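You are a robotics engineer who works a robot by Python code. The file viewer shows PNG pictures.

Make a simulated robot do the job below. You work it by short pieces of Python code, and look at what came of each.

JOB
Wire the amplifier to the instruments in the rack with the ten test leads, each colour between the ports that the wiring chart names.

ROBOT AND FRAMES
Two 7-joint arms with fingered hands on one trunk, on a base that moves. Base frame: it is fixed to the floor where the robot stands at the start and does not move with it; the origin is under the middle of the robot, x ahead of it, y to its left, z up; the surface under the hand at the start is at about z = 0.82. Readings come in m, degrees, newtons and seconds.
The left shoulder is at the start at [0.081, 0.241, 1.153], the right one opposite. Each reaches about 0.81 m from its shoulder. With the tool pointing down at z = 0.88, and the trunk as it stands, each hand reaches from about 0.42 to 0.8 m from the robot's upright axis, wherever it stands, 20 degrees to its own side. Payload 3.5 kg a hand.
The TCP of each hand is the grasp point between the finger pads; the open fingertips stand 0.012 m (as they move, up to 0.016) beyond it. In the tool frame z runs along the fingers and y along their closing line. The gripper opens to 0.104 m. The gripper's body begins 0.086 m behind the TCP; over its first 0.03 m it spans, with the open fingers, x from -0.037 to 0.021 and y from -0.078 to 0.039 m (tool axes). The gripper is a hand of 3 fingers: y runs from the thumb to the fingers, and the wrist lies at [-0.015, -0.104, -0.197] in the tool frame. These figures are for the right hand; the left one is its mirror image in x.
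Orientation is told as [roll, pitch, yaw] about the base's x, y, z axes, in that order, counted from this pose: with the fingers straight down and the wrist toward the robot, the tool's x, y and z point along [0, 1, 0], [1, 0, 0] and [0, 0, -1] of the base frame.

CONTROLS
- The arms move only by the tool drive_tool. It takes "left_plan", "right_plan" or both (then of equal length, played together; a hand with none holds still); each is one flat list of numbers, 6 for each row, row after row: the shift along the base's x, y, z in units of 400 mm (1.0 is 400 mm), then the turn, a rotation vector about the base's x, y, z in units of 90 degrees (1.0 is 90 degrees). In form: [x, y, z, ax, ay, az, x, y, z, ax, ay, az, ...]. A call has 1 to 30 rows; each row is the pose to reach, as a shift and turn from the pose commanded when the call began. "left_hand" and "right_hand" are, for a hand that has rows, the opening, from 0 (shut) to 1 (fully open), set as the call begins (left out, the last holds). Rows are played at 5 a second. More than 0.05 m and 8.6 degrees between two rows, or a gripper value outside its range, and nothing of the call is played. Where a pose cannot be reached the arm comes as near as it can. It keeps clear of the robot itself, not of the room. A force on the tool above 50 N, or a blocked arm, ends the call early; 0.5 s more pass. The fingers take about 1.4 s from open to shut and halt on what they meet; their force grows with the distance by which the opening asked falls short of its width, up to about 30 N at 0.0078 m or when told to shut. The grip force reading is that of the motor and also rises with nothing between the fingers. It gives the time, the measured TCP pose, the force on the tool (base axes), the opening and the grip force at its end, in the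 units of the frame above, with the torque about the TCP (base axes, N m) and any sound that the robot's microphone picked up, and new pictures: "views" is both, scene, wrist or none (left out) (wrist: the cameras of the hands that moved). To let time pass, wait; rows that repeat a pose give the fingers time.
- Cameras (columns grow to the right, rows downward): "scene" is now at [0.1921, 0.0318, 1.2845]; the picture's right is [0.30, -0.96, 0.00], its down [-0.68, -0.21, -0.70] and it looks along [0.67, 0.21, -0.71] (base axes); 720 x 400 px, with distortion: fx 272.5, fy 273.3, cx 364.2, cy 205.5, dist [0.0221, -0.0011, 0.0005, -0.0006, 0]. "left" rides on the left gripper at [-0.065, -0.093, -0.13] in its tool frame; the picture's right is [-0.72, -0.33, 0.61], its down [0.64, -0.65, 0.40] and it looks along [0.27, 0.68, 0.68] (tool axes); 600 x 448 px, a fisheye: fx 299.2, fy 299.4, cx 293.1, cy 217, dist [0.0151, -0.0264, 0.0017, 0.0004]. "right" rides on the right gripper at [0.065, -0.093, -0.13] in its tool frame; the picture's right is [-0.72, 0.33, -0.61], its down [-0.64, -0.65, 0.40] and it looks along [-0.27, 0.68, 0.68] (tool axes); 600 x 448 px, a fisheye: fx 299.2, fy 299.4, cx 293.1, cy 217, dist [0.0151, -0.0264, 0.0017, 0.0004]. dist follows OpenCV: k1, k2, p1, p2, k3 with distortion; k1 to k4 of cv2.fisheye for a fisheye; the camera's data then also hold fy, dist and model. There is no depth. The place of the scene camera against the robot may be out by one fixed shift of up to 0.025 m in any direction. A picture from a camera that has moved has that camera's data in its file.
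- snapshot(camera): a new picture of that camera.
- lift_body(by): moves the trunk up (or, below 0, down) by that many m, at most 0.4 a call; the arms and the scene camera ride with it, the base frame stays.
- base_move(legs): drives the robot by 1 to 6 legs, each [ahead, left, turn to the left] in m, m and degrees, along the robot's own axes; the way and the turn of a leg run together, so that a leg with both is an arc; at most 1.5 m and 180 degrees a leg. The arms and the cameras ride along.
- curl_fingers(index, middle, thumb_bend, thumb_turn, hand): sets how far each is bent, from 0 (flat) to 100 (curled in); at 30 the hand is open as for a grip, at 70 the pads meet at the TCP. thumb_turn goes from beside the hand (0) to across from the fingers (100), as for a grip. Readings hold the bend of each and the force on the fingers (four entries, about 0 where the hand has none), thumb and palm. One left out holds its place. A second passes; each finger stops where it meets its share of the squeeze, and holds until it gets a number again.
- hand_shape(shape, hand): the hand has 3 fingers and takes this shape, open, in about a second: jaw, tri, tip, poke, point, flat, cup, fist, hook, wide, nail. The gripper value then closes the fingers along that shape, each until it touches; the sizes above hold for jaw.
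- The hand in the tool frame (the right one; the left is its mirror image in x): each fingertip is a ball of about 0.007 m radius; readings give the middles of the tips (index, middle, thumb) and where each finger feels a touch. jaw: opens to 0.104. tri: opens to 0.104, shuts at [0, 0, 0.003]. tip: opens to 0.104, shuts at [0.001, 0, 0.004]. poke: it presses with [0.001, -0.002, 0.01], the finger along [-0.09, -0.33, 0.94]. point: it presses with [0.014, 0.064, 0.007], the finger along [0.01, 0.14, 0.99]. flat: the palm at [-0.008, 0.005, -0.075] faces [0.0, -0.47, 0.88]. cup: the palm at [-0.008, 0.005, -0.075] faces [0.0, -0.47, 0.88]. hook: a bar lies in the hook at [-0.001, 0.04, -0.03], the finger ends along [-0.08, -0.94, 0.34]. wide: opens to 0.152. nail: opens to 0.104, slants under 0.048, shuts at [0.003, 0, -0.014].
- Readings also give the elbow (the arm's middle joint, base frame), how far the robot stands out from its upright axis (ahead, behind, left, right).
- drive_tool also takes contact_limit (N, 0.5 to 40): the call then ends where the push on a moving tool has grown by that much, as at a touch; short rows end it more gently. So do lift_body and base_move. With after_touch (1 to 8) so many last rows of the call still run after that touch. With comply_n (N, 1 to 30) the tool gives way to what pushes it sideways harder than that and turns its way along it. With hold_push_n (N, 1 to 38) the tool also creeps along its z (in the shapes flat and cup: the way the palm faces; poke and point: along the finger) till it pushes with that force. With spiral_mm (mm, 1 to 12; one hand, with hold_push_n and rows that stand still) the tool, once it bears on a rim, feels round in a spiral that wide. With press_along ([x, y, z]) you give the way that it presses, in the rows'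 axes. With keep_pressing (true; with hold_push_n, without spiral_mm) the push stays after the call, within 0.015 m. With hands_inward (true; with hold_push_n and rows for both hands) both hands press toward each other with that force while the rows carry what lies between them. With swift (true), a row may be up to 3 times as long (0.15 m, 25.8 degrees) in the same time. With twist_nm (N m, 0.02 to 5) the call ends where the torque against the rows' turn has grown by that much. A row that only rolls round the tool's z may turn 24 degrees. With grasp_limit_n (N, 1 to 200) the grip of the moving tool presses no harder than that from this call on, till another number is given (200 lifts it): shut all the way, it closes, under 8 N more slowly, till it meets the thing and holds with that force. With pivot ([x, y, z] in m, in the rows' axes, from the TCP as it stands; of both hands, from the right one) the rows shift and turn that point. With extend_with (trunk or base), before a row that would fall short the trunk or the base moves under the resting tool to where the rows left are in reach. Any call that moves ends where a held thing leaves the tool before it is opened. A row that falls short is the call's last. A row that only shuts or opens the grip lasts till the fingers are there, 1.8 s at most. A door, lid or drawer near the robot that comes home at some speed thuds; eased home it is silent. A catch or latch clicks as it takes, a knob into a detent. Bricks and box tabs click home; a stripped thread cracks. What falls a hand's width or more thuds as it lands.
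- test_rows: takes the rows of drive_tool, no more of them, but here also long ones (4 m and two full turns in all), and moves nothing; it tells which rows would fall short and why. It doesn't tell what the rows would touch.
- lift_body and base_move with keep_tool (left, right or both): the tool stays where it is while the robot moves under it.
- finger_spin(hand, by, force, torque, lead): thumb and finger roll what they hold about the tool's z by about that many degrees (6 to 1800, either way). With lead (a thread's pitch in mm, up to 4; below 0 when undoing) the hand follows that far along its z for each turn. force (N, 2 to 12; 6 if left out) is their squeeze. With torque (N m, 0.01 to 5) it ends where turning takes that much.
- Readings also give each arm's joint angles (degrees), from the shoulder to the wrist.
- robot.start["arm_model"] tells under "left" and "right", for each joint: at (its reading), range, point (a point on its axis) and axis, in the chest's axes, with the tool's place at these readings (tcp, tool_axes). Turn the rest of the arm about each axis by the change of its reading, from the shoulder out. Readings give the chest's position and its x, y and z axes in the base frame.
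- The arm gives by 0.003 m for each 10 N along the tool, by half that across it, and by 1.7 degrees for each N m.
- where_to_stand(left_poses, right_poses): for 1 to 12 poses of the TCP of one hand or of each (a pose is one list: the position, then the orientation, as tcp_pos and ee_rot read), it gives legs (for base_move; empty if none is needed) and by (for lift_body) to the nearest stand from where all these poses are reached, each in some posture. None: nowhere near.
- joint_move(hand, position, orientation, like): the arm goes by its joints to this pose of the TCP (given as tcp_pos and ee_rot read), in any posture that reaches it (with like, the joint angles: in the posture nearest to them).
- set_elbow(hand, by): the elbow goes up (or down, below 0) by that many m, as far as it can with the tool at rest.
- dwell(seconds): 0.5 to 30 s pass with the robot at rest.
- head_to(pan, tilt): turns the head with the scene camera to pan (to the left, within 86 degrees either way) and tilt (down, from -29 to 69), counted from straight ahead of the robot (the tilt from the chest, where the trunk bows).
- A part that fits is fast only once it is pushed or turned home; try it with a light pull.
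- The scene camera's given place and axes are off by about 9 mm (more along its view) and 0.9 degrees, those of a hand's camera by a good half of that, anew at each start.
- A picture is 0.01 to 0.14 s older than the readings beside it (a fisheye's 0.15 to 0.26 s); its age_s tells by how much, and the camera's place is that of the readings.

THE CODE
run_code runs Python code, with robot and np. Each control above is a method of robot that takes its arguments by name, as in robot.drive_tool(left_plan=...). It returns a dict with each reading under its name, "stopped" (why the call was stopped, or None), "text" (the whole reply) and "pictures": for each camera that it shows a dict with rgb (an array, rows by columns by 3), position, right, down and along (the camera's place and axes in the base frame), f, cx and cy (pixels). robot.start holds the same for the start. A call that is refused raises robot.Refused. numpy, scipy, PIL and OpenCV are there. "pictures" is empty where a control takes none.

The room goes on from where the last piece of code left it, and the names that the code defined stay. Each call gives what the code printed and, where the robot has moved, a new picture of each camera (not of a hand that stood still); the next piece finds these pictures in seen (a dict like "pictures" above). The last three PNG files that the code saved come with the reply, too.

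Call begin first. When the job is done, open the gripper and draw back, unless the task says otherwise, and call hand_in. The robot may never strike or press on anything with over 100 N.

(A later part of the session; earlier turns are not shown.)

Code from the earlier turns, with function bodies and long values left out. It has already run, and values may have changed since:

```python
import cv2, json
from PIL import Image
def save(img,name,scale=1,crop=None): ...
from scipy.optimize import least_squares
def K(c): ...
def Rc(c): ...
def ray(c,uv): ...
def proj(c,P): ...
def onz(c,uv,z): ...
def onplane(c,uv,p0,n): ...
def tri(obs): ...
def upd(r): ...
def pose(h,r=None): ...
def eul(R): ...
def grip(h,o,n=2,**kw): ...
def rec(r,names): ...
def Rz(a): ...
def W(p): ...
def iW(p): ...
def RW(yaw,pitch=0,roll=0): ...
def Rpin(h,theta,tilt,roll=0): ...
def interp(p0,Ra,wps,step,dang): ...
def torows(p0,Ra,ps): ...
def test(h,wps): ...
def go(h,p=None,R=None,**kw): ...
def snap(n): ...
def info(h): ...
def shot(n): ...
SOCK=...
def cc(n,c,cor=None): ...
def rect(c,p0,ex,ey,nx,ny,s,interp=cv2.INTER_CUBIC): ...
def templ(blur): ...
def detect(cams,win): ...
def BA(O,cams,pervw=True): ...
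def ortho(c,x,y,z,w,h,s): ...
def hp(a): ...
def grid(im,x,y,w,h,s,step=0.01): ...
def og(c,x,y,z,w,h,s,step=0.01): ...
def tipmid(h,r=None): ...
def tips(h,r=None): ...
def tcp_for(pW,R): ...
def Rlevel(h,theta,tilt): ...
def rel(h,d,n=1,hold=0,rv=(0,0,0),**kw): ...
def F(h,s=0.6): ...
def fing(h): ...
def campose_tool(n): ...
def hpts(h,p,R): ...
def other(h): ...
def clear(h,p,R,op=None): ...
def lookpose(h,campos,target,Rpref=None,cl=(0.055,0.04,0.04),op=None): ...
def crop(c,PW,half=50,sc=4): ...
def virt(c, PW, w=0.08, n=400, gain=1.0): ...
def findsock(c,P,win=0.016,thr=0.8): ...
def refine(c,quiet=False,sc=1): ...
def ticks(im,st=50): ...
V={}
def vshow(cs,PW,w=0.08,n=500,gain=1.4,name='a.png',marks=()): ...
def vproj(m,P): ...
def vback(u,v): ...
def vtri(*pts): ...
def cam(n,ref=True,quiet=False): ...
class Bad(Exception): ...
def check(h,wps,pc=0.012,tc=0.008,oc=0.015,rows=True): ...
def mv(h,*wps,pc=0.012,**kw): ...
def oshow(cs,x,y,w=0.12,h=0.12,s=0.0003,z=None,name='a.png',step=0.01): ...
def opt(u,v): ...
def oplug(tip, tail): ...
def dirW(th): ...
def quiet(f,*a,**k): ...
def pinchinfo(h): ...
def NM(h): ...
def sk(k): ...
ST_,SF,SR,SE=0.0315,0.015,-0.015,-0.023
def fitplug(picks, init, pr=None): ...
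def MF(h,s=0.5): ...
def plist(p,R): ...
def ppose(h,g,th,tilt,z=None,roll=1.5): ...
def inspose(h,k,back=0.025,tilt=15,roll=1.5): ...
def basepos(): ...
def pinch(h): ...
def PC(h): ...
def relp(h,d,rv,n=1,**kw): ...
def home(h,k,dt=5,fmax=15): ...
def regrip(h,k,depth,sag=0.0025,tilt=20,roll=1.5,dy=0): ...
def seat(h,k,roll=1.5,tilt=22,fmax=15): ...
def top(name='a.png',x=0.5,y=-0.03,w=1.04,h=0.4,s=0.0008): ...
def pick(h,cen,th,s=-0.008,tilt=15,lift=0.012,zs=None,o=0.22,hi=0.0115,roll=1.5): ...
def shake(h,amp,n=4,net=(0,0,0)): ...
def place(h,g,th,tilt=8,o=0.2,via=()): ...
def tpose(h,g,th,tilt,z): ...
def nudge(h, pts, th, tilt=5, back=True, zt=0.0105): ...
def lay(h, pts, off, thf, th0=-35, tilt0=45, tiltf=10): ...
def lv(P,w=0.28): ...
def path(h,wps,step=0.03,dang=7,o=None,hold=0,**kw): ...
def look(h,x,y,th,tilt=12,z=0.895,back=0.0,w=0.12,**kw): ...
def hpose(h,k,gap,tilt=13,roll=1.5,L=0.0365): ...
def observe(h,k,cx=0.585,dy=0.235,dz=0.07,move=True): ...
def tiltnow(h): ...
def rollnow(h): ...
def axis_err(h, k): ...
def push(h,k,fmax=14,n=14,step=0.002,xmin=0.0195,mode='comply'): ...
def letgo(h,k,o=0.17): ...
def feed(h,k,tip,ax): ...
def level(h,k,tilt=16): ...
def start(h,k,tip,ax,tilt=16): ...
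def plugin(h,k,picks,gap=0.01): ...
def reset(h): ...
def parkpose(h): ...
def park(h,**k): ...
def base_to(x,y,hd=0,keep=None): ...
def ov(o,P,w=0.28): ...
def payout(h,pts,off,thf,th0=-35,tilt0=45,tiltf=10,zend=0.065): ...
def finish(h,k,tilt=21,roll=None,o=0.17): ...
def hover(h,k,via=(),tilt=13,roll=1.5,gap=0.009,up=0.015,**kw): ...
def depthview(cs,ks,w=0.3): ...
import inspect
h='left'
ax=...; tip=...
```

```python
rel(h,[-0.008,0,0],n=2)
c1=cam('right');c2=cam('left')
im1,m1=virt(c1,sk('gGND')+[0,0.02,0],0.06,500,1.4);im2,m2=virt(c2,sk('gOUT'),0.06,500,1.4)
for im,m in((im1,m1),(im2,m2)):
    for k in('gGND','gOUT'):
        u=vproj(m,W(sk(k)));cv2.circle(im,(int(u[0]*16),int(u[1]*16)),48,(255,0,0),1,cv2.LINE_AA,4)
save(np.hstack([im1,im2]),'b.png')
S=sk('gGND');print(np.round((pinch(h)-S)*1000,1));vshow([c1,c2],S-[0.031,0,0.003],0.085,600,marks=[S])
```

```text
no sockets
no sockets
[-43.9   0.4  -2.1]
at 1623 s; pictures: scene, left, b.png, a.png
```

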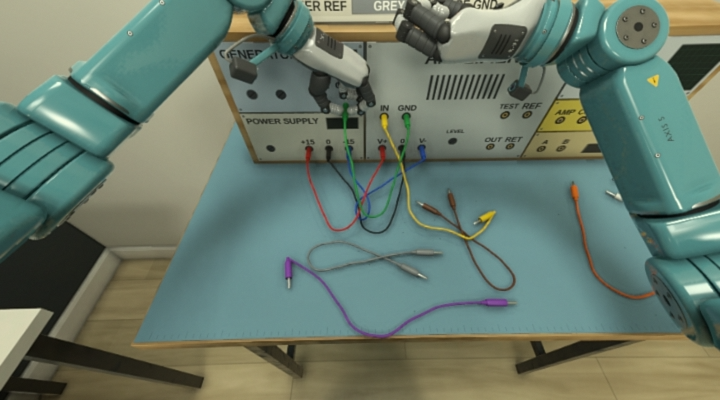

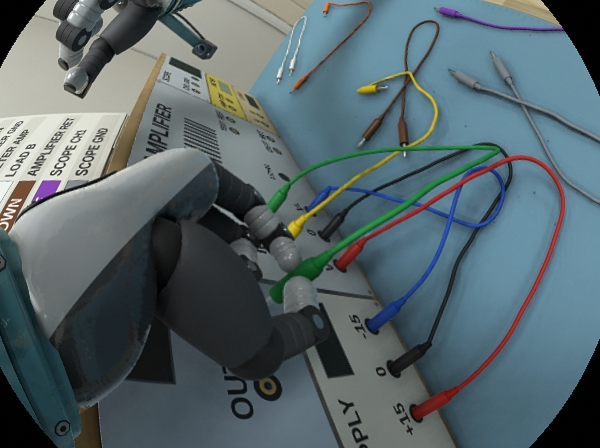

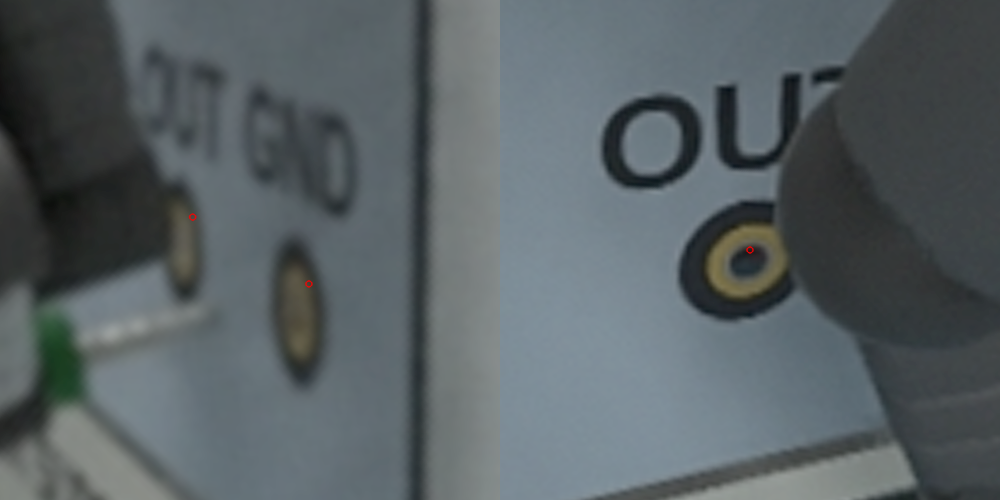

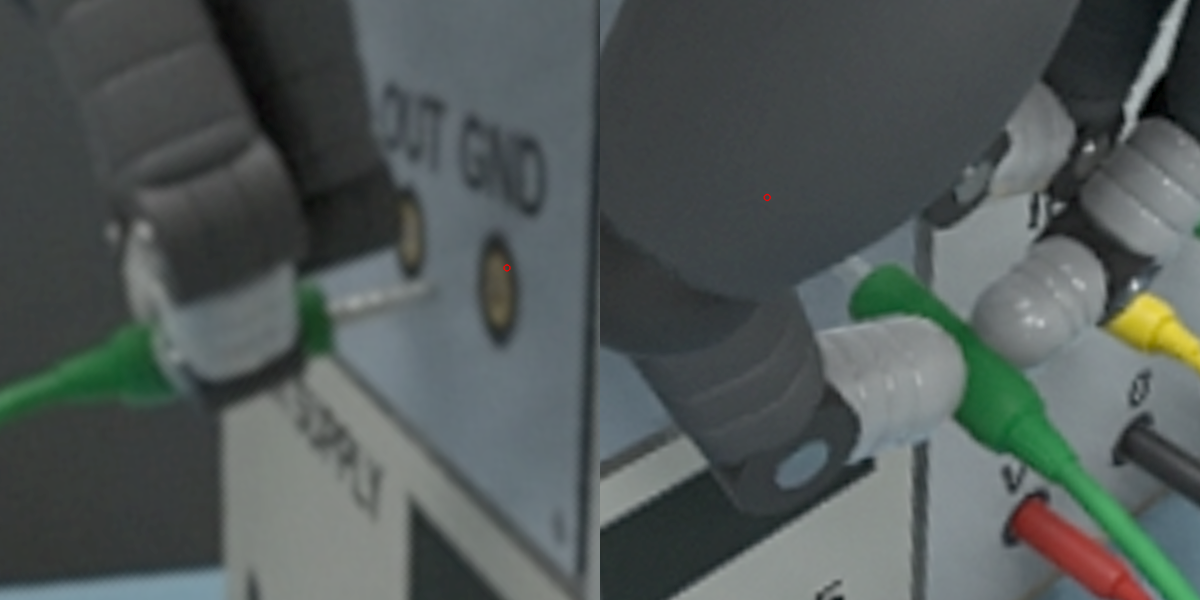

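```python
def mreg(c,ob):
    S=np.array([SOCK[k] for k,_ in ob]);U=np.array([u for _,u in ob])
    f=lambda x:np.r_[(proj(cc(None,c,x),S)-U).ravel()/0.12,x/np.r_[[0.0005]*3,[0.002]*3]/3]
    s=least_squares(f,np.zeros(6),x_scale=1e-3);print('mreg',np.round(s.x*1000,1),np.round(s.fun[:-6]*0.12,2))
    return cc(None,c,s.x)
def mback(m,u,v):
    c,P,ex,ey,n,s=m;return proj(c,P+ex*(u-(n-1)/2)*s+ey*(v-(n-1)/2)*s)
def vreg(i,ob):
    # re-register camera i of the mosaic, keeping its pixels: ob=[(key,u,v)]
    c=V[i][0];raw=[(k,vback(u,v)[1]) for k,u,v in ob];V['reg%d'%i]=(V[i],mreg(c,raw))
def vback(u,v):
    i=int(u//V['n']);c,P,ex,ey,n,s=V[i];u-=i*n;uv=proj(c,P+ex*(u-(n-1)/2)*s+ey*(v-(n-1)/2)*s)
    r=V.get('reg%d'%i)
    return (r[1] if r is not None and r[0] is V[i] else c),uv
vreg(0,[('gGND',501,289),('gOUT',411,236)])
V['reg1']=(V[1],mreg(c2,[('gOUT',mback(m2,247,260))]))
tip,ax=fitplug([(436,289,ST_),(327,314,SF),(52,385,SE),(1070,468,SE),(873,288,SF),(852,267,None)],sk('gGND')-[0.011,0,0])
print((tip-sk('gGND'))*1000,(tip-pinch(h))*1000)
```

```text
mreg [  0.5   0.1   0.8 -10.7   2.8  -2.7] [ 0.01 -0.08 -0.01  0.09]
mreg [-0.9 -0.1  0.   0.3 -2.   1.3] [-0. -0.]
tip [0.6613 0.1551 0.9844] yaw -0.9 pitch 11.0 res [-0.2 -0.2 -0.2  0.2  0.6 -0.1  0.1 -0.  -0.4  0.1 -0.1]
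[-10.3799  -0.1416   0.7315] [33.5007 -0.5103  2.828 ]
at 1623 s; pictures: none, as the robot has not moved
```

```python
start(h,'gGND',tip,ax);finish(h,'gGND');letgo(h,'gGND')
```

```text
offset mm [10.4  0.1 -1. ]
contact depth 2.3 [-3.1 -0.8 -0.5] L 33.4
level [-2.3 -7.8] [-2.4 -0.7 -2.5] [-28.7   1.4   4.4]
x-28.1 e0.7,-0.2 F-3.5,-0.4,-2.0 T0.02 | x-26.2 e1.6,0.1 F-3.0,-0.7,-1.9 T0.02 | x-24.2 e1.0,0.3 F-2.8,0.0,-2.2 T0.07 | x-23.5 e-0.3,0.3 F-3.3,0.3,-1.9 T0.03 | x-23.8 e0.6,0.4 F-5.4,-0.5,-2.4 T0.05 | x-23.1 e-0.5,1.5 F-6.9,0.2,-2.9 T0.05 | x-21.4 e-0.2,1.0 F-9.4,-0.7,-2.4 T0.05 | 
t 1641.4 op 0.0032 gf 29.8 gap 20.0 z [0.9884 0.9889] touch [array([ 5.,  5., -4.]), array([ 4.2, -4.7, -4.9])] F [-9.5 -0.2 -2.4]
depth 11.1 roll 2.0
x-38.7 e0.0,-4.1 F-9.9,0.8,-0.3 T0.13 | x-35.8 e0.4,-3.6 F-8.2,0.3,-0.7 T0.09 | x-35.4 e-1.0,-3.1 F-10.5,1.6,-0.1 T0.13 | x-35.3 e-0.8,-3.2 F-14.2,1.3,-0.2 T0.17 | x-35.1 e-1.0,-3.1 F-19.1,2.0,-0.0 T0.22 | 
t 1654.3 op 0.0 gf 30.1 gap 6.2 z [0.9839 0.9859] touch [None, None] F [-19.6   2.9   0.7]
at 1660 s; pictures: scene, left, a.png
```

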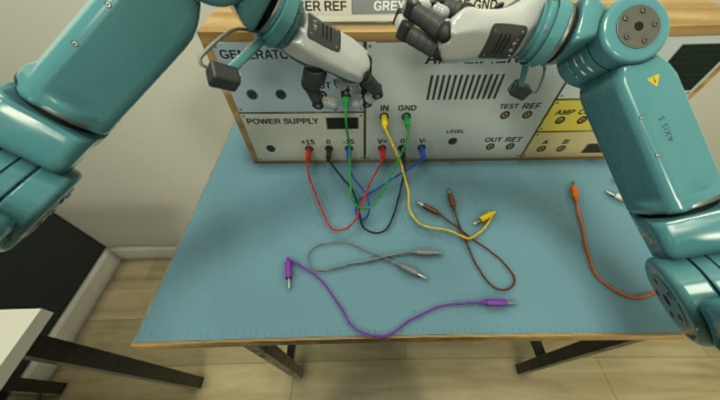

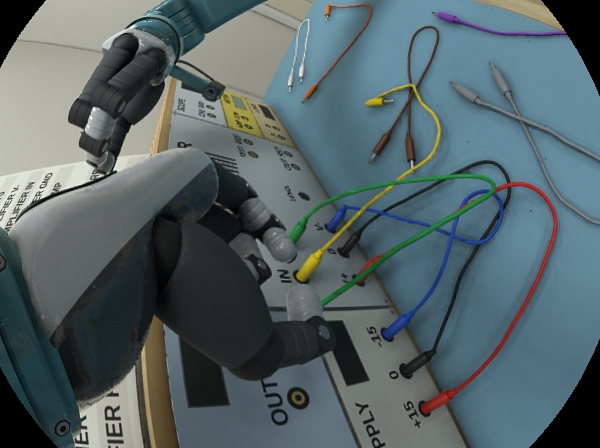

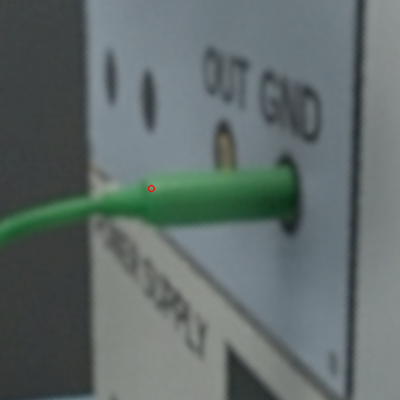

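```python
park('right');park('left')
base_to(0.0,-0.08)
h='left'
c=look(h,0.512,-0.11,115,z=0.90,w=0.16);info(h)
```

```text
base [-0.0007 -0.0854  0.02  ]
left W [ 0.5119 -0.1039  0.8882] eul [11.9 -1.5 24.8] F [-0.3  0.3 -0.1] op 0.0193 gf 0.1 q [93.2, -5.3, -93.8, 81.2, 50.5, -109.4, 103.6]
at 1673 s; pictures: scene, right, left, a.png
```

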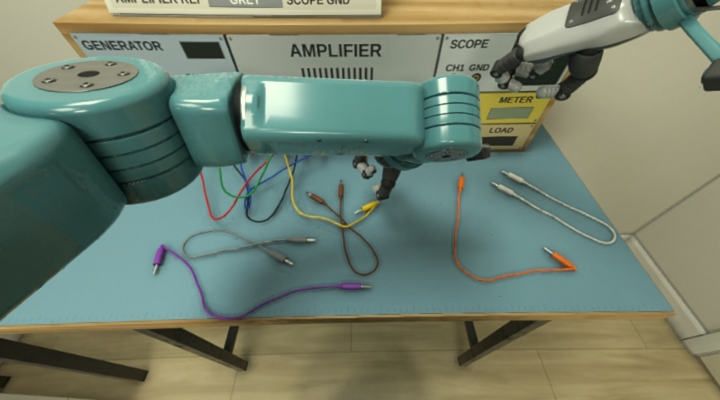

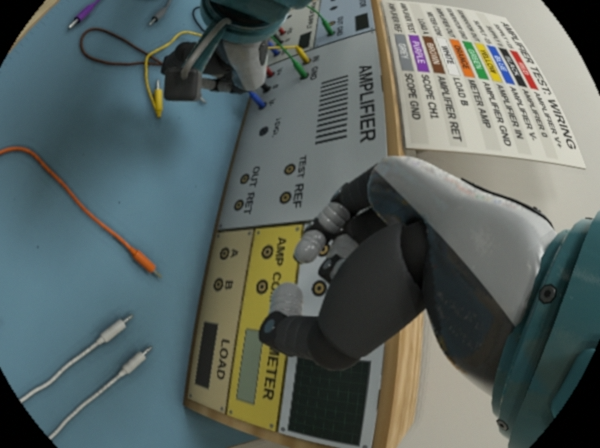

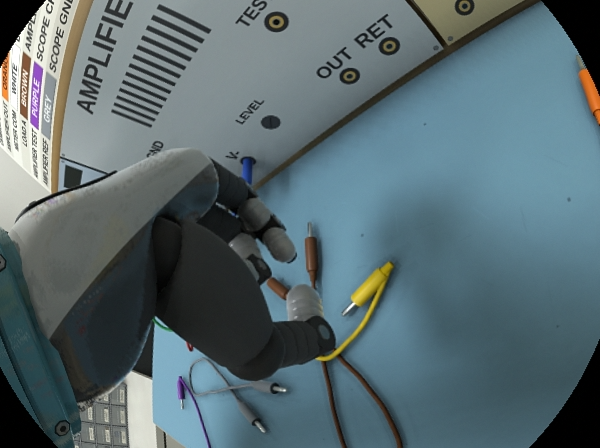

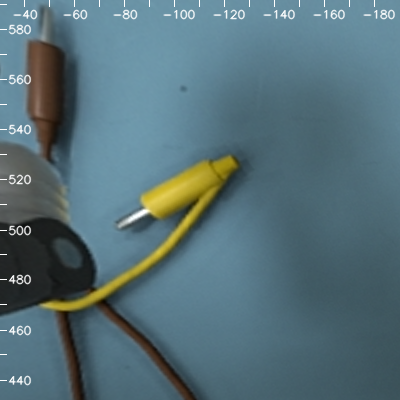

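```python
nudge(h,[[0.487,-0.086],[0.51,-0.08],[0.535,-0.083],[0.555,-0.097]],25)
c=look(h,0.535,-0.115,35,z=0.90,w=0.16);info(h)
```

```text
tips z [0.8309 0.8319] False
left W [ 0.5397 -0.1134  0.8862] eul [ 12.   -1.5 -55. ] F [0.4 0.5 0.4] op 0.0235 gf 0.0 q [100.0, 18.2, -101.4, 97.8, 55.8, -50.5, 35.6]
at 1693 s; pictures: scene, left, a.png
```

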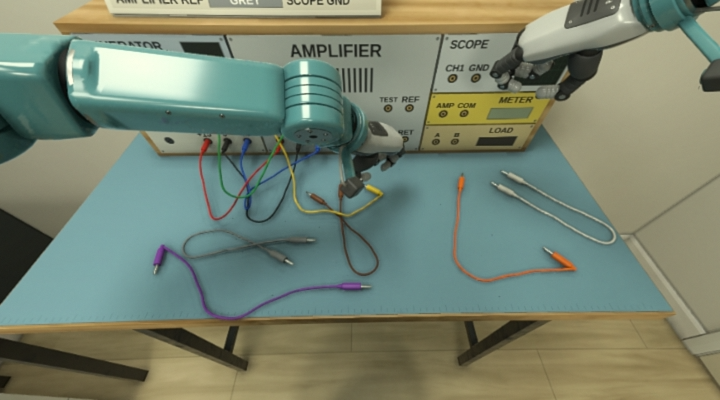

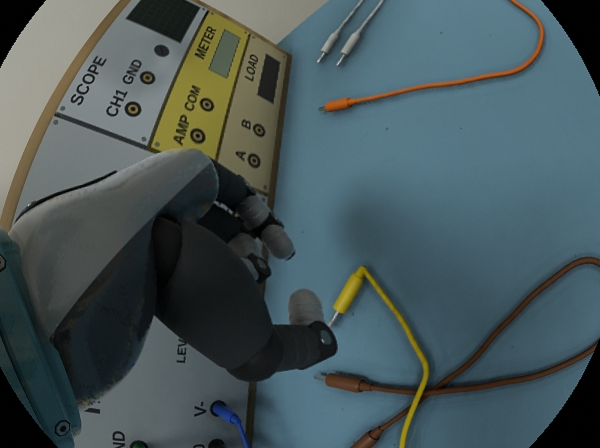

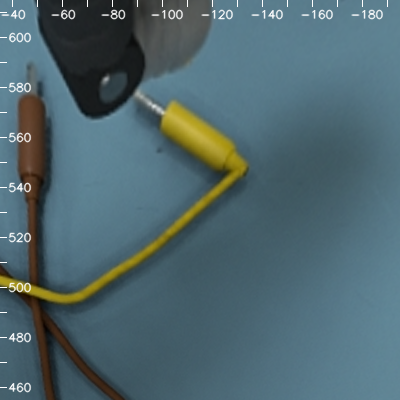

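```python
cen,th=oplug((133,93),(244,171))
pick(h,cen,th,s=-0.0055,tilt=12)
```

```text
plug [ 0.56   -0.1135  0.8255] 54.9 len 0.0543
t 1700.1 op 0.0064 gf 5.9 gap 21.8 z [0.8282 0.8288] touch [array([-3.1,  3.6, -4. ]), array([ 5.5, -2.8, -1.1])] F [ 0.6 -0.3  2.6]
t 1702.9 op 0.0042 gf 5.2 gap 21.2 z [0.8366 0.8395] touch [array([-3.3,  5.5, -1.3]), array([ 4.3, -3.6, -2.4])] F [-0.1  0.1 -0.6]
at 1703 s; pictures: scene, left
```

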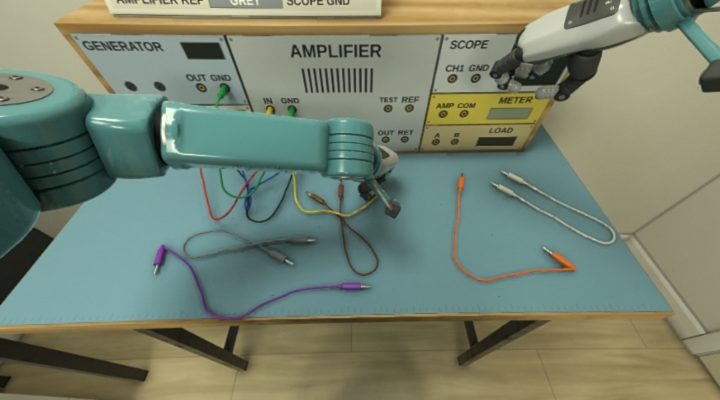

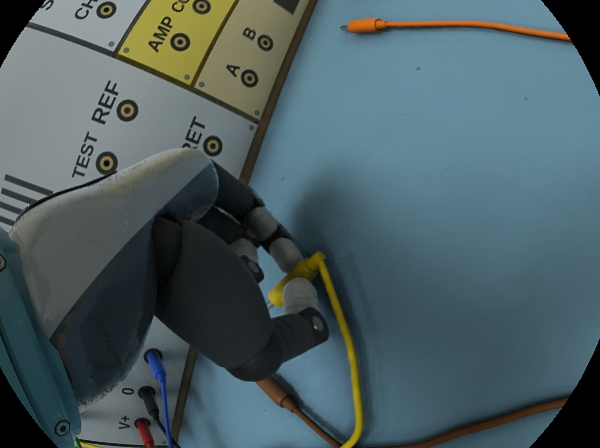

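```python
mv(h,ppose(h,[0.545,-0.11,0.89],45,12),ppose(h,[0.52,-0.06,0.97],15,12),ppose(h,[0.51,0.0,1.0],0,12),step=0.012,dang=4);pinchinfo(h)
base_to(0.02,0.05,keep=h)
mv(h,ppose(h,[0.50,0.10,1.02],0,12),ppose(h,[0.53,0.195,1.02],0,12),step=0.012,dang=4);pinchinfo(h)
base_to(0.03,0.18,keep=h)
hover(h,'gOUT',roll=8,dz=0.075)
```

```text
t 1707.3 op 0.0042 gf 5.7 gap 21.2 z [0.9988 1.0017] touch [array([ 2.8,  5.4, -0.6]), array([-0.2, -5.6, -1.6])] F [-1.  -0.3 -0.9]
base [ 0.024   0.0529 -0.18  ]
t 1714.7 op 0.0045 gf 4.7 gap 21.5 z [1.0186 1.0183] touch [array([ 2.5,  5.8, -2.2]), array([-0.2, -5.7, -1.8])] F [0.2 0.2 0.1]
base [ 0.0297  0.1823 -0.18  ]
left W [0.6294 0.1926 0.9703] eul [ 12.9  -8.  -90.1] F [0.1 0.7 0.4] op 0.0045 gf 5.9 q [98.5, 24.5, -86.3, 74.1, 111.9, -51.4, -52.1]
look right tcp [0.6181 0.1153 1.1394] [-96.   0. 132.] clear [0.024  0.2049 0.0546] (106, 130)
t 1725.9 op 0.0045 gf 5.2 gap 21.5 z [0.9841 0.9815] touch [array([ 3.7,  5.6, -4.4]), array([ 0.7, -6.6, -1.8])] F [ 0.4  0.  -0.3]
pinch [-48.3  -1.9  -0.1]
at 1726 s; pictures: scene, right, left, a.png
```

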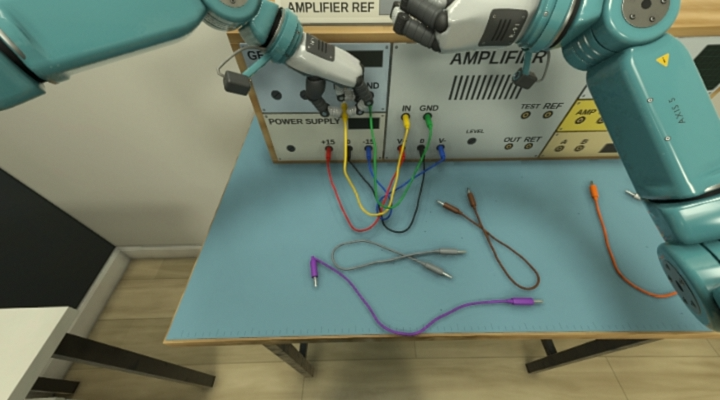

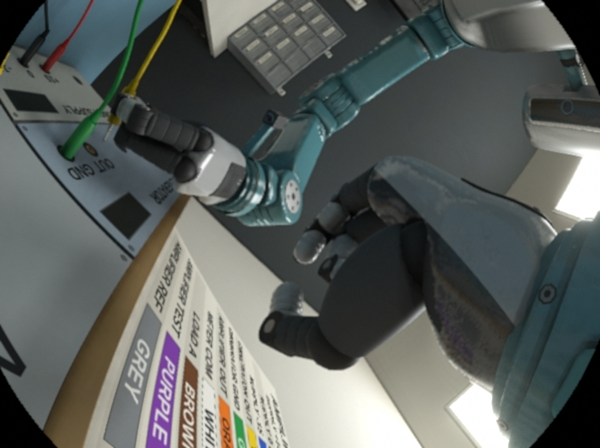

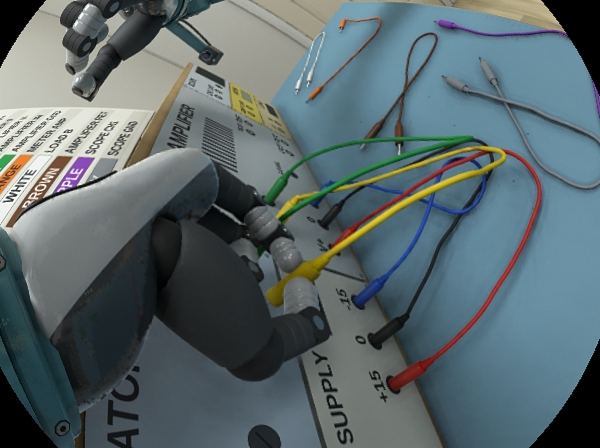

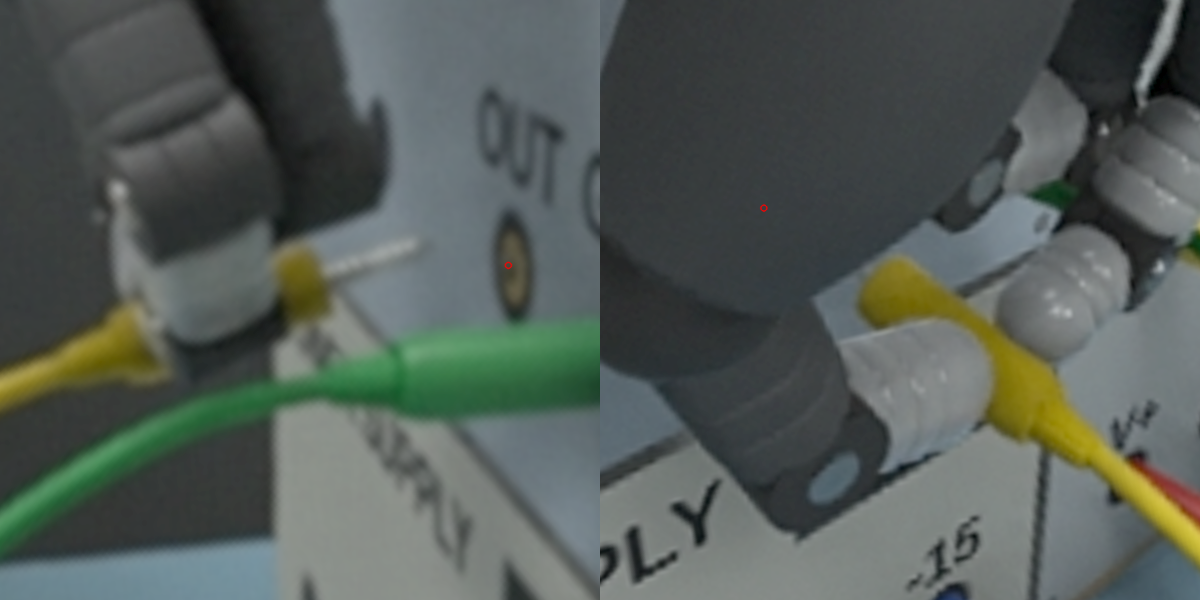

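```python
def regview(c,ks,w=0.03,n=240):
    ims=[]
    for k in ks:
        im,m=virt(c,sk(k),w,n,1.6)
        for dx in(0,):
            pts=np.array([vproj(m,W(sk(k)+[dx,0.0075*np.cos(a),0.0075*np.sin(a)])) for a in np.linspace(0,2*np.pi,13)[:-1]])
            for u in pts: cv2.circle(im,(int(u[0]*16),int(u[1]*16)),16,(255,0,255),-1,cv2.LINE_AA,4)
        ims.append(im)
    save(np.hstack(ims),'b.png')
regview(V[1][0],['pP','p0','pM','TEST','OUT'])
```

```text
at 1726 s; pictures: b.png
```

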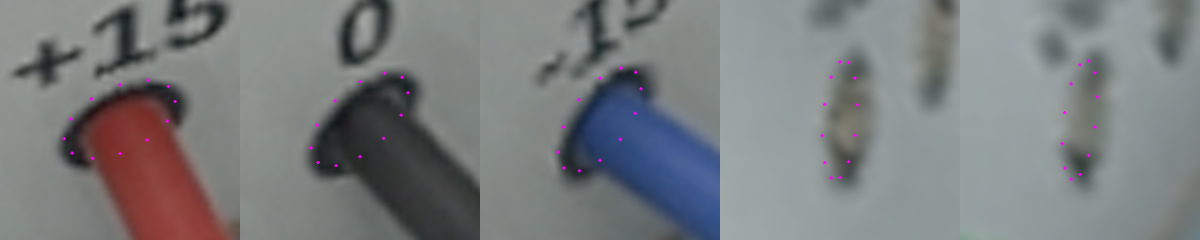

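```python
vreg(0,[('gOUT',515,266)])
tip,ax=fitplug([(428,243,ST_),(320,279,SF),(50,372,SE),(1093,455,SE),(882,281,SF)],sk('gOUT')-[0.012,0,0])
start(h,'gOUT',tip,ax);finish(h,'gOUT');letgo(h,'gOUT')
```

```text
mreg [ 0.3 -0.3  0.2  0.9  1.5  1.1] [ 0. -0.]
tip [0.6582 0.1992 0.9873] yaw 2.1 pitch 14.8 res [-0.3 -0.1 -0.2  0.1  0.6 -0.   0.1 -0.  -0.2  0. ]
offset mm [13.4 -1.8 -4.1]
contact depth 1.5 [-1.8 -0.3  0.2] L 34.8
level [-2.5 -8.2] [-0.8 -0.5 -0.3] [-31.7  -0.5   3.3]
x-30.3 e2.0,0.3 F-2.5,-1.3,-1.2 T0.04 | x-30.3 e0.3,-0.4 F-3.7,-0.0,-1.2 T0.02 | x-26.8 e0.1,-0.0 F-2.7,-0.5,-1.0 T0.04 | x-25.4 e0.2,-1.0 F-3.1,-0.9,-1.1 T0.03 | x-26.0 e-0.0,-0.2 F-4.3,-0.4,-1.5 T0.04 | x-24.4 e-0.9,1.1 F-6.5,-1.4,-2.5 T0.02 | x-24.3 e-0.5,-0.5 F-7.9,-1.2,-1.4 T0.04 | 
t 1742.4 op 0.0023 gf 30.0 gap 19.6 z [0.9872 0.9852] touch [array([ 4.9,  3.9, -3.7]), array([ 4.2, -4.9, -3. ])] F [-7.4 -0.4 -2.2]
depth 9.6 roll 7.9
x-40.7 e0.2,-1.8 F-9.0,1.3,0.5 T0.10 | x-40.2 e0.1,-1.3 F-12.2,1.7,0.5 T0.13 | x-35.6 e-0.5,-0.7 F-8.6,1.6,0.5 T0.09 | x-35.4 e-0.1,-0.9 F-11.2,0.5,0.2 T0.13 | x-35.5 e0.9,-2.4 F-15.3,0.9,0.6 T0.12 | x-35.5 e0.7,-2.5 F-20.1,1.5,0.0 T0.22 | 
t 1756.5 op 0.0001 gf 29.6 gap 6.1 z [0.9847 0.9851] touch [None, None] F [-20.4   0.5  -0.6]
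at 1762 s; pictures: scene, left, a.png
```

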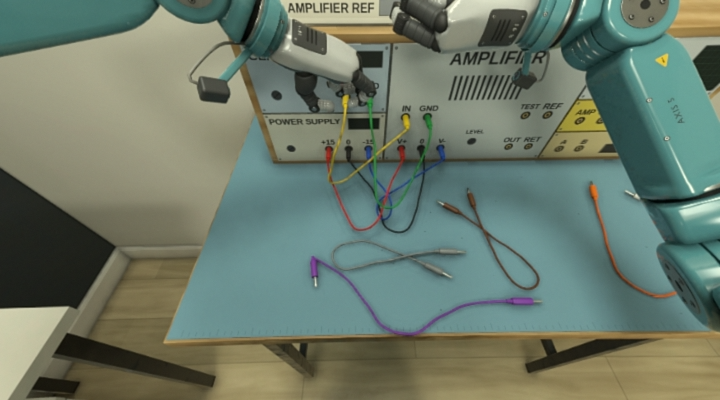

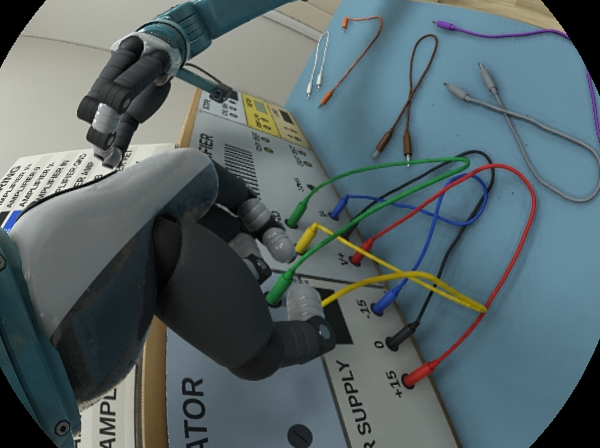

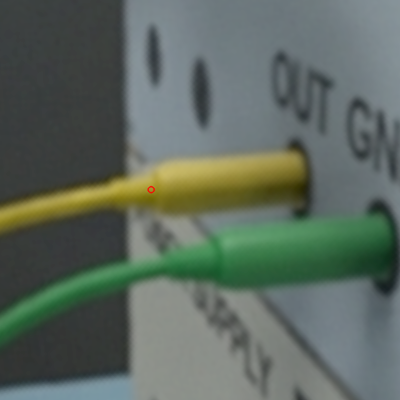

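```python
park('right')
rel('left',[-0.04,0.02,0.03],n=2)
p,R=lookpose('left',[0.60,0.15,1.13],[0.655,0.12,0.96],cl=(0.03,0.04,0.04))
mv('left',(p,R))
c=cam('left')
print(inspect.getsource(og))
depthview([c],['gOUT','gGND'],w=0.25);a=np.array(Image.open('b.png'))
depthview([c],['IN','aGND'],w=0.25);b=np.array(Image.open('b.png'));save(np.vstack([a,b]),'b.png')
```

```text
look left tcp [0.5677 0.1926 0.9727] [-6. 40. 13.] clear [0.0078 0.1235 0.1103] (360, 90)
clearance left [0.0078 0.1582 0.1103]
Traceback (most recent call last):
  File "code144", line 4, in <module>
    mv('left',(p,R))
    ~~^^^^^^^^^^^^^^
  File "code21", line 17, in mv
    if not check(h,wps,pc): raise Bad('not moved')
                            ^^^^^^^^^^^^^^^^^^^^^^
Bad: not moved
at 1768 s; pictures: scene, right, left
```

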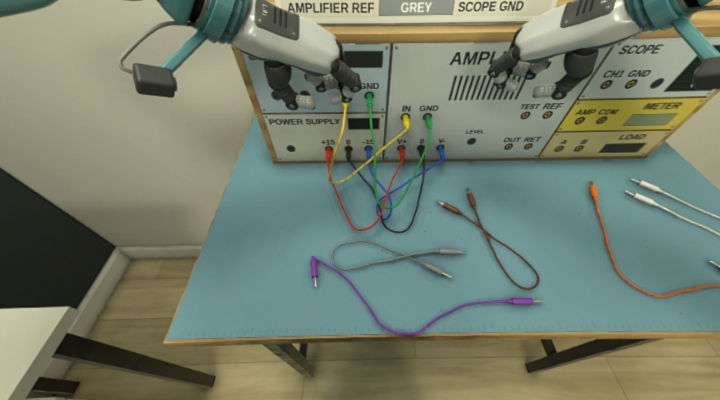

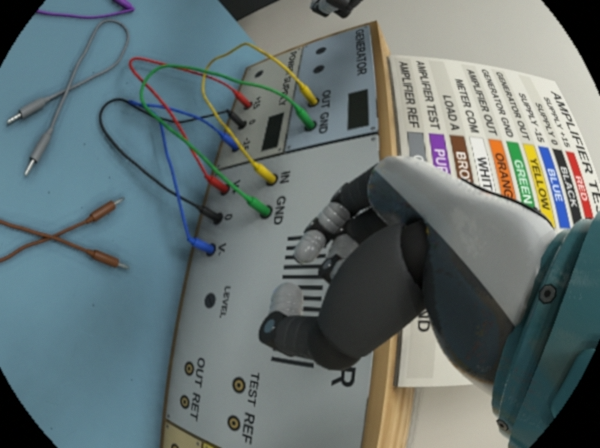

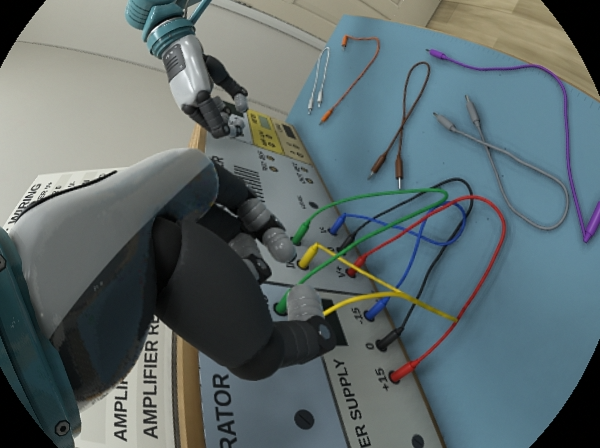

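```python
park('left')
c1=cam('left');c2=cam('right')
depthview([c1,c2],['gOUT','gGND'],w=0.2);a=np.array(Image.open('b.png'))
depthview([c1,c2],['IN','aGND'],w=0.2);b=np.array(Image.open('b.png'));save(np.hstack([a,b]),'b.png')
```

```text
refine 1 [ 0. -0. -0.] rms 0.01
refine 4 [0.4 0.1 0.4] rms 0.04
at 1771 s; pictures: scene, left, b.png
```

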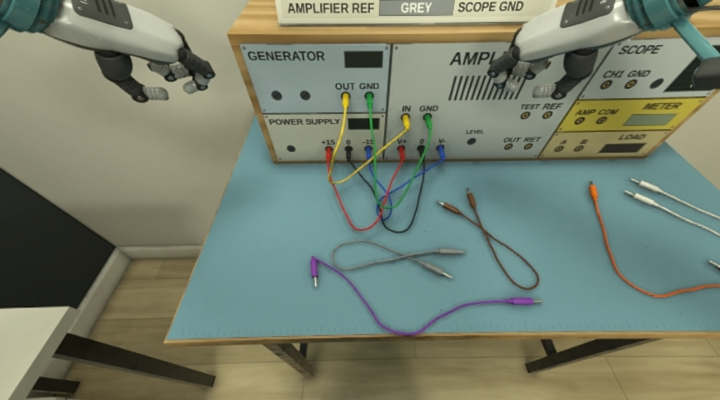

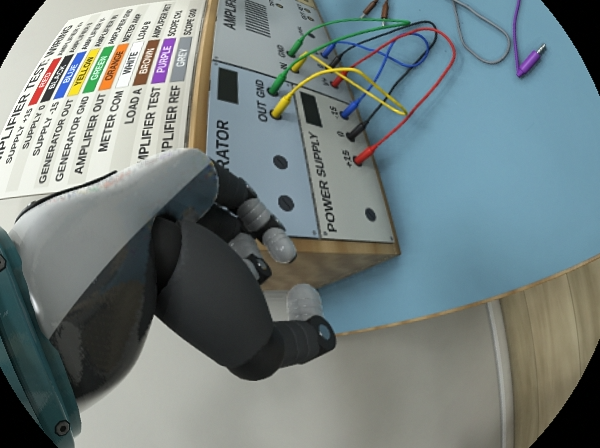

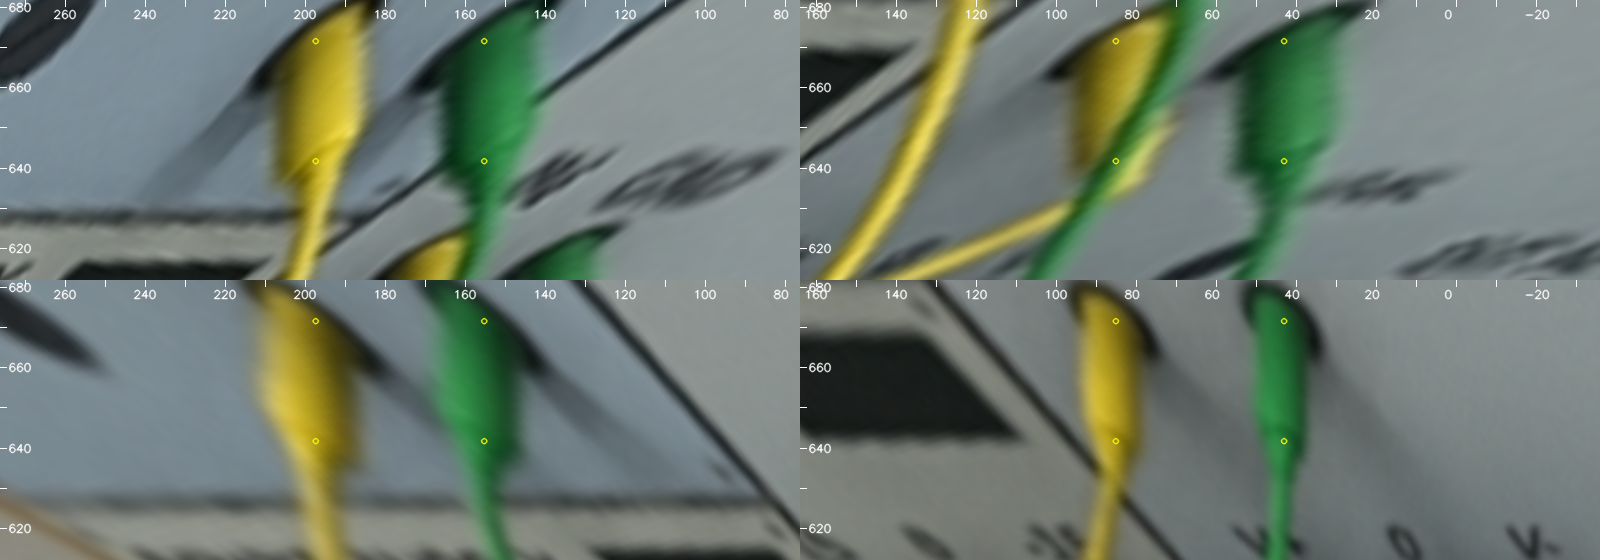

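```python
base_to(0.0,-0.10)
c=top()
```

```text
base [-0.0028 -0.1002 -0.08  ]
at 1774 s; pictures: scene, right, left, a.png
```

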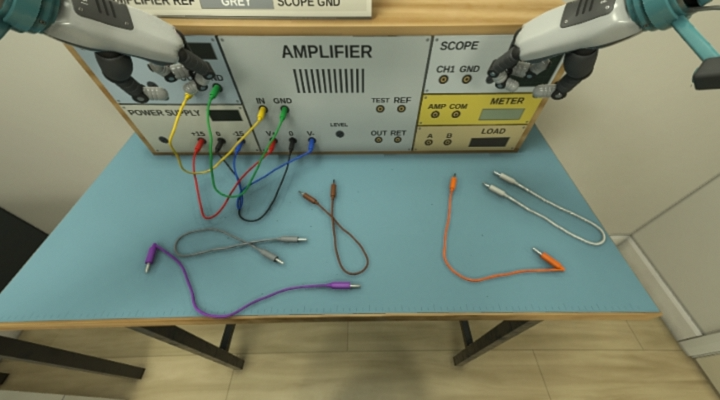

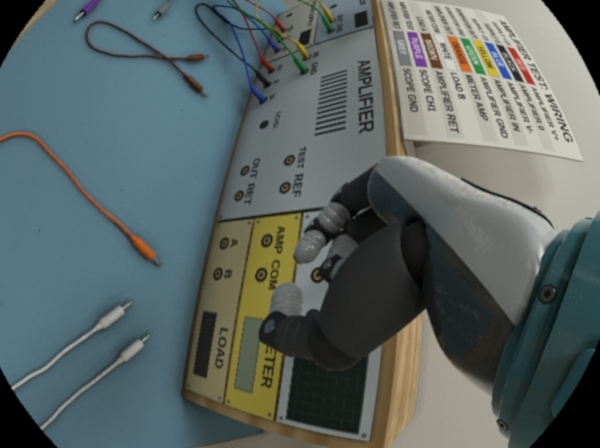

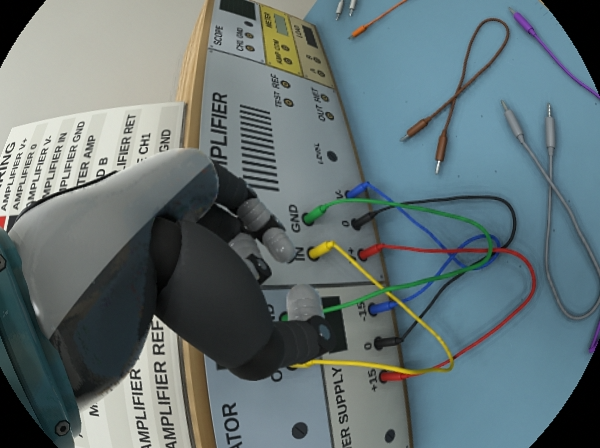

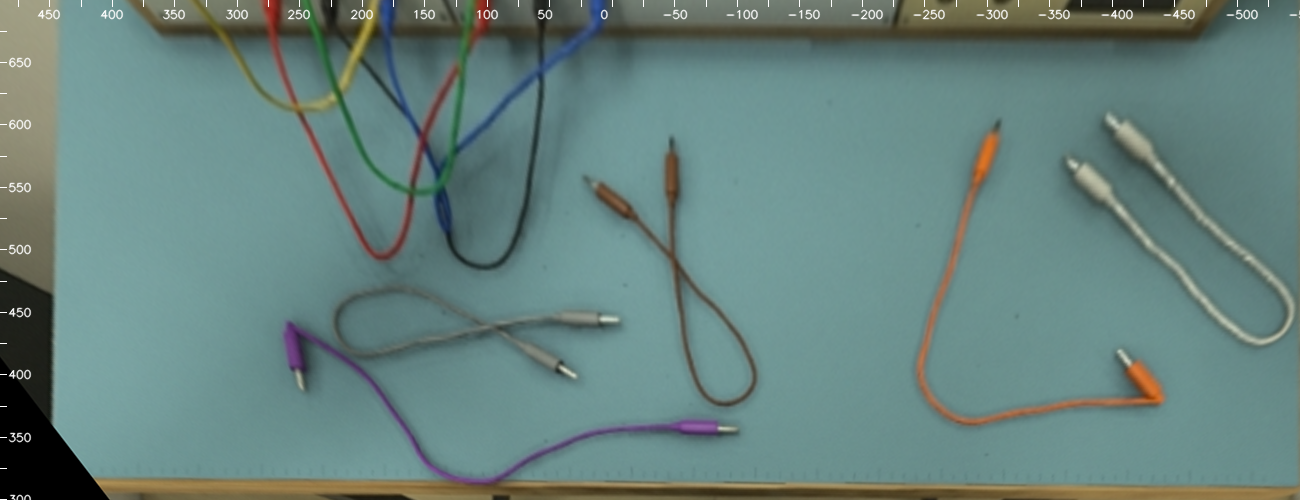

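```python
h='left'
mv(h,ppose(h,[0.48,0.08,1.03],35,15))
c=look(h,0.535,-0.005,48,z=0.90,w=0.16);info(h)
oshow([c],0.485,-0.053,0.08,0.08,0.0002,name='b.png')
c=cam(h,quiet=True);oshow([c],0.535,-0.015,0.14,0.14,0.14/400)
```

```text
left W [0.5383 0.0002 0.8856] eul [ 11.7  -1.6 -41.9] F [ 0.3 -0.   0.4] op 0.0191 gf 0.1 q [97.2, 39.0, -99.5, 111.6, 49.2, -55.1, 41.1]
at 1778 s; pictures: scene, left, b.png, a.png
```

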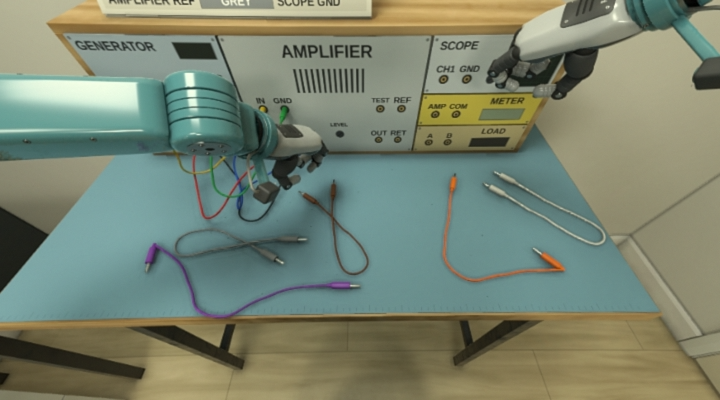

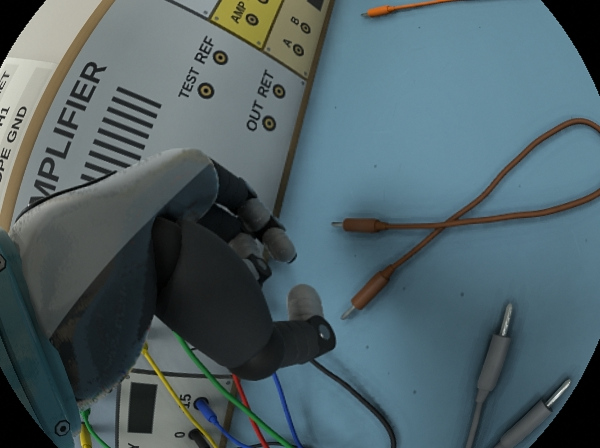

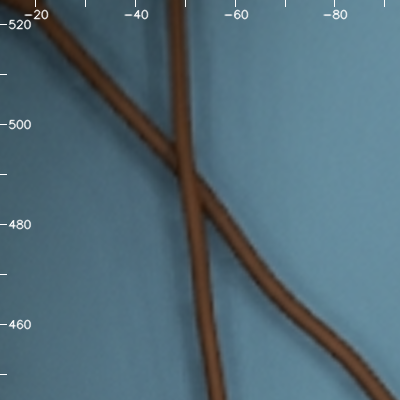

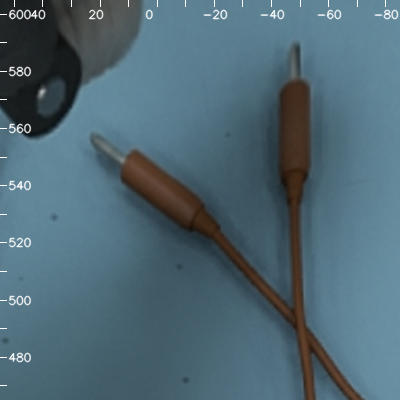

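```python
cen,th=oplug((296,41),(294,202))
mv(h,ppose(h,[0.55,-0.045,0.90],th,12))
pick(h,cen,th,s=-0.0055,tilt=12,o=0.2)
```

```text
plug [ 0.5588 -0.0484  0.8255] -0.7 len 0.0564
t 1787.0 op 0.0067 gf 5.6 gap 20.3 z [0.8251 0.8268] touch [array([-0.2,  1.4, -2.8]), array([ 1.8, -6.1, -1.2])] F [ 0.9 -1.9  3.9]
t 1790.5 op 0.0051 gf 5.7 gap 20.1 z [0.8391 0.8393] touch [array([ 2.6,  5.3, -4.5]), array([ 1.7, -6. , -3.5])] F [0.8 0.5 0.7]
at 1791 s; pictures: scene, left
```

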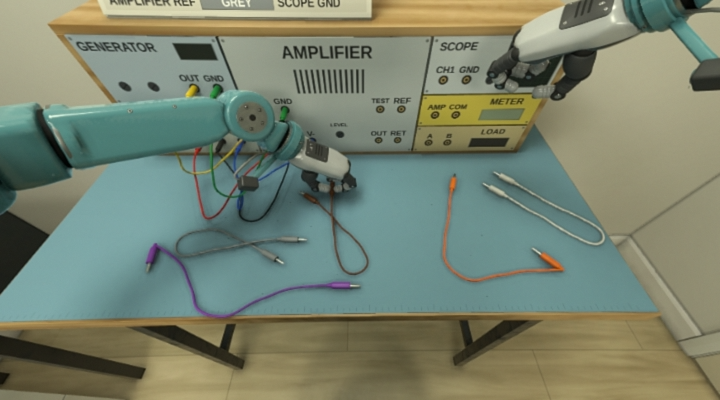

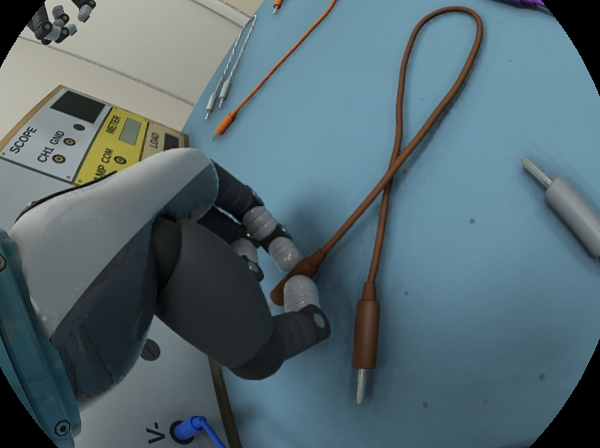

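```python
mv(h,ppose(h,[0.555,-0.06,0.875],0,12),ppose(h,[0.565,-0.14,0.885],0,12),step=0.012,dang=4)
base_to(0.03,-0.19,keep=h)
hover(h,'RET',roll=2,dz=0.07)
```

```text
base [ 0.0317 -0.1919  0.42  ]
left W [ 0.6296 -0.1903  0.8512] eul [ 13.2  -1.9 -90.2] F [-0.8  0.1 -0.6] op 0.0051 gf 5.6 q [88.4, 17.4, -91.1, 67.4, 103.0, -45.3, -54.2]
look right tcp [ 0.6176 -0.2708  1.0169] [-97.  -0. 132.] clear [0.0245 0.0794 0.0467] (106, 130)
t 1805.0 op 0.0051 gf 5.5 gap 20.1 z [0.865 0.865] touch [array([ 3.5,  5.5, -4.4]), array([ 1.2, -6. , -3.8])] F [-0.3 -0.8 -0.3]
pinch [-48.5  -1.4   1.3]
at 1805 s; pictures: scene, right, left, a.png
```

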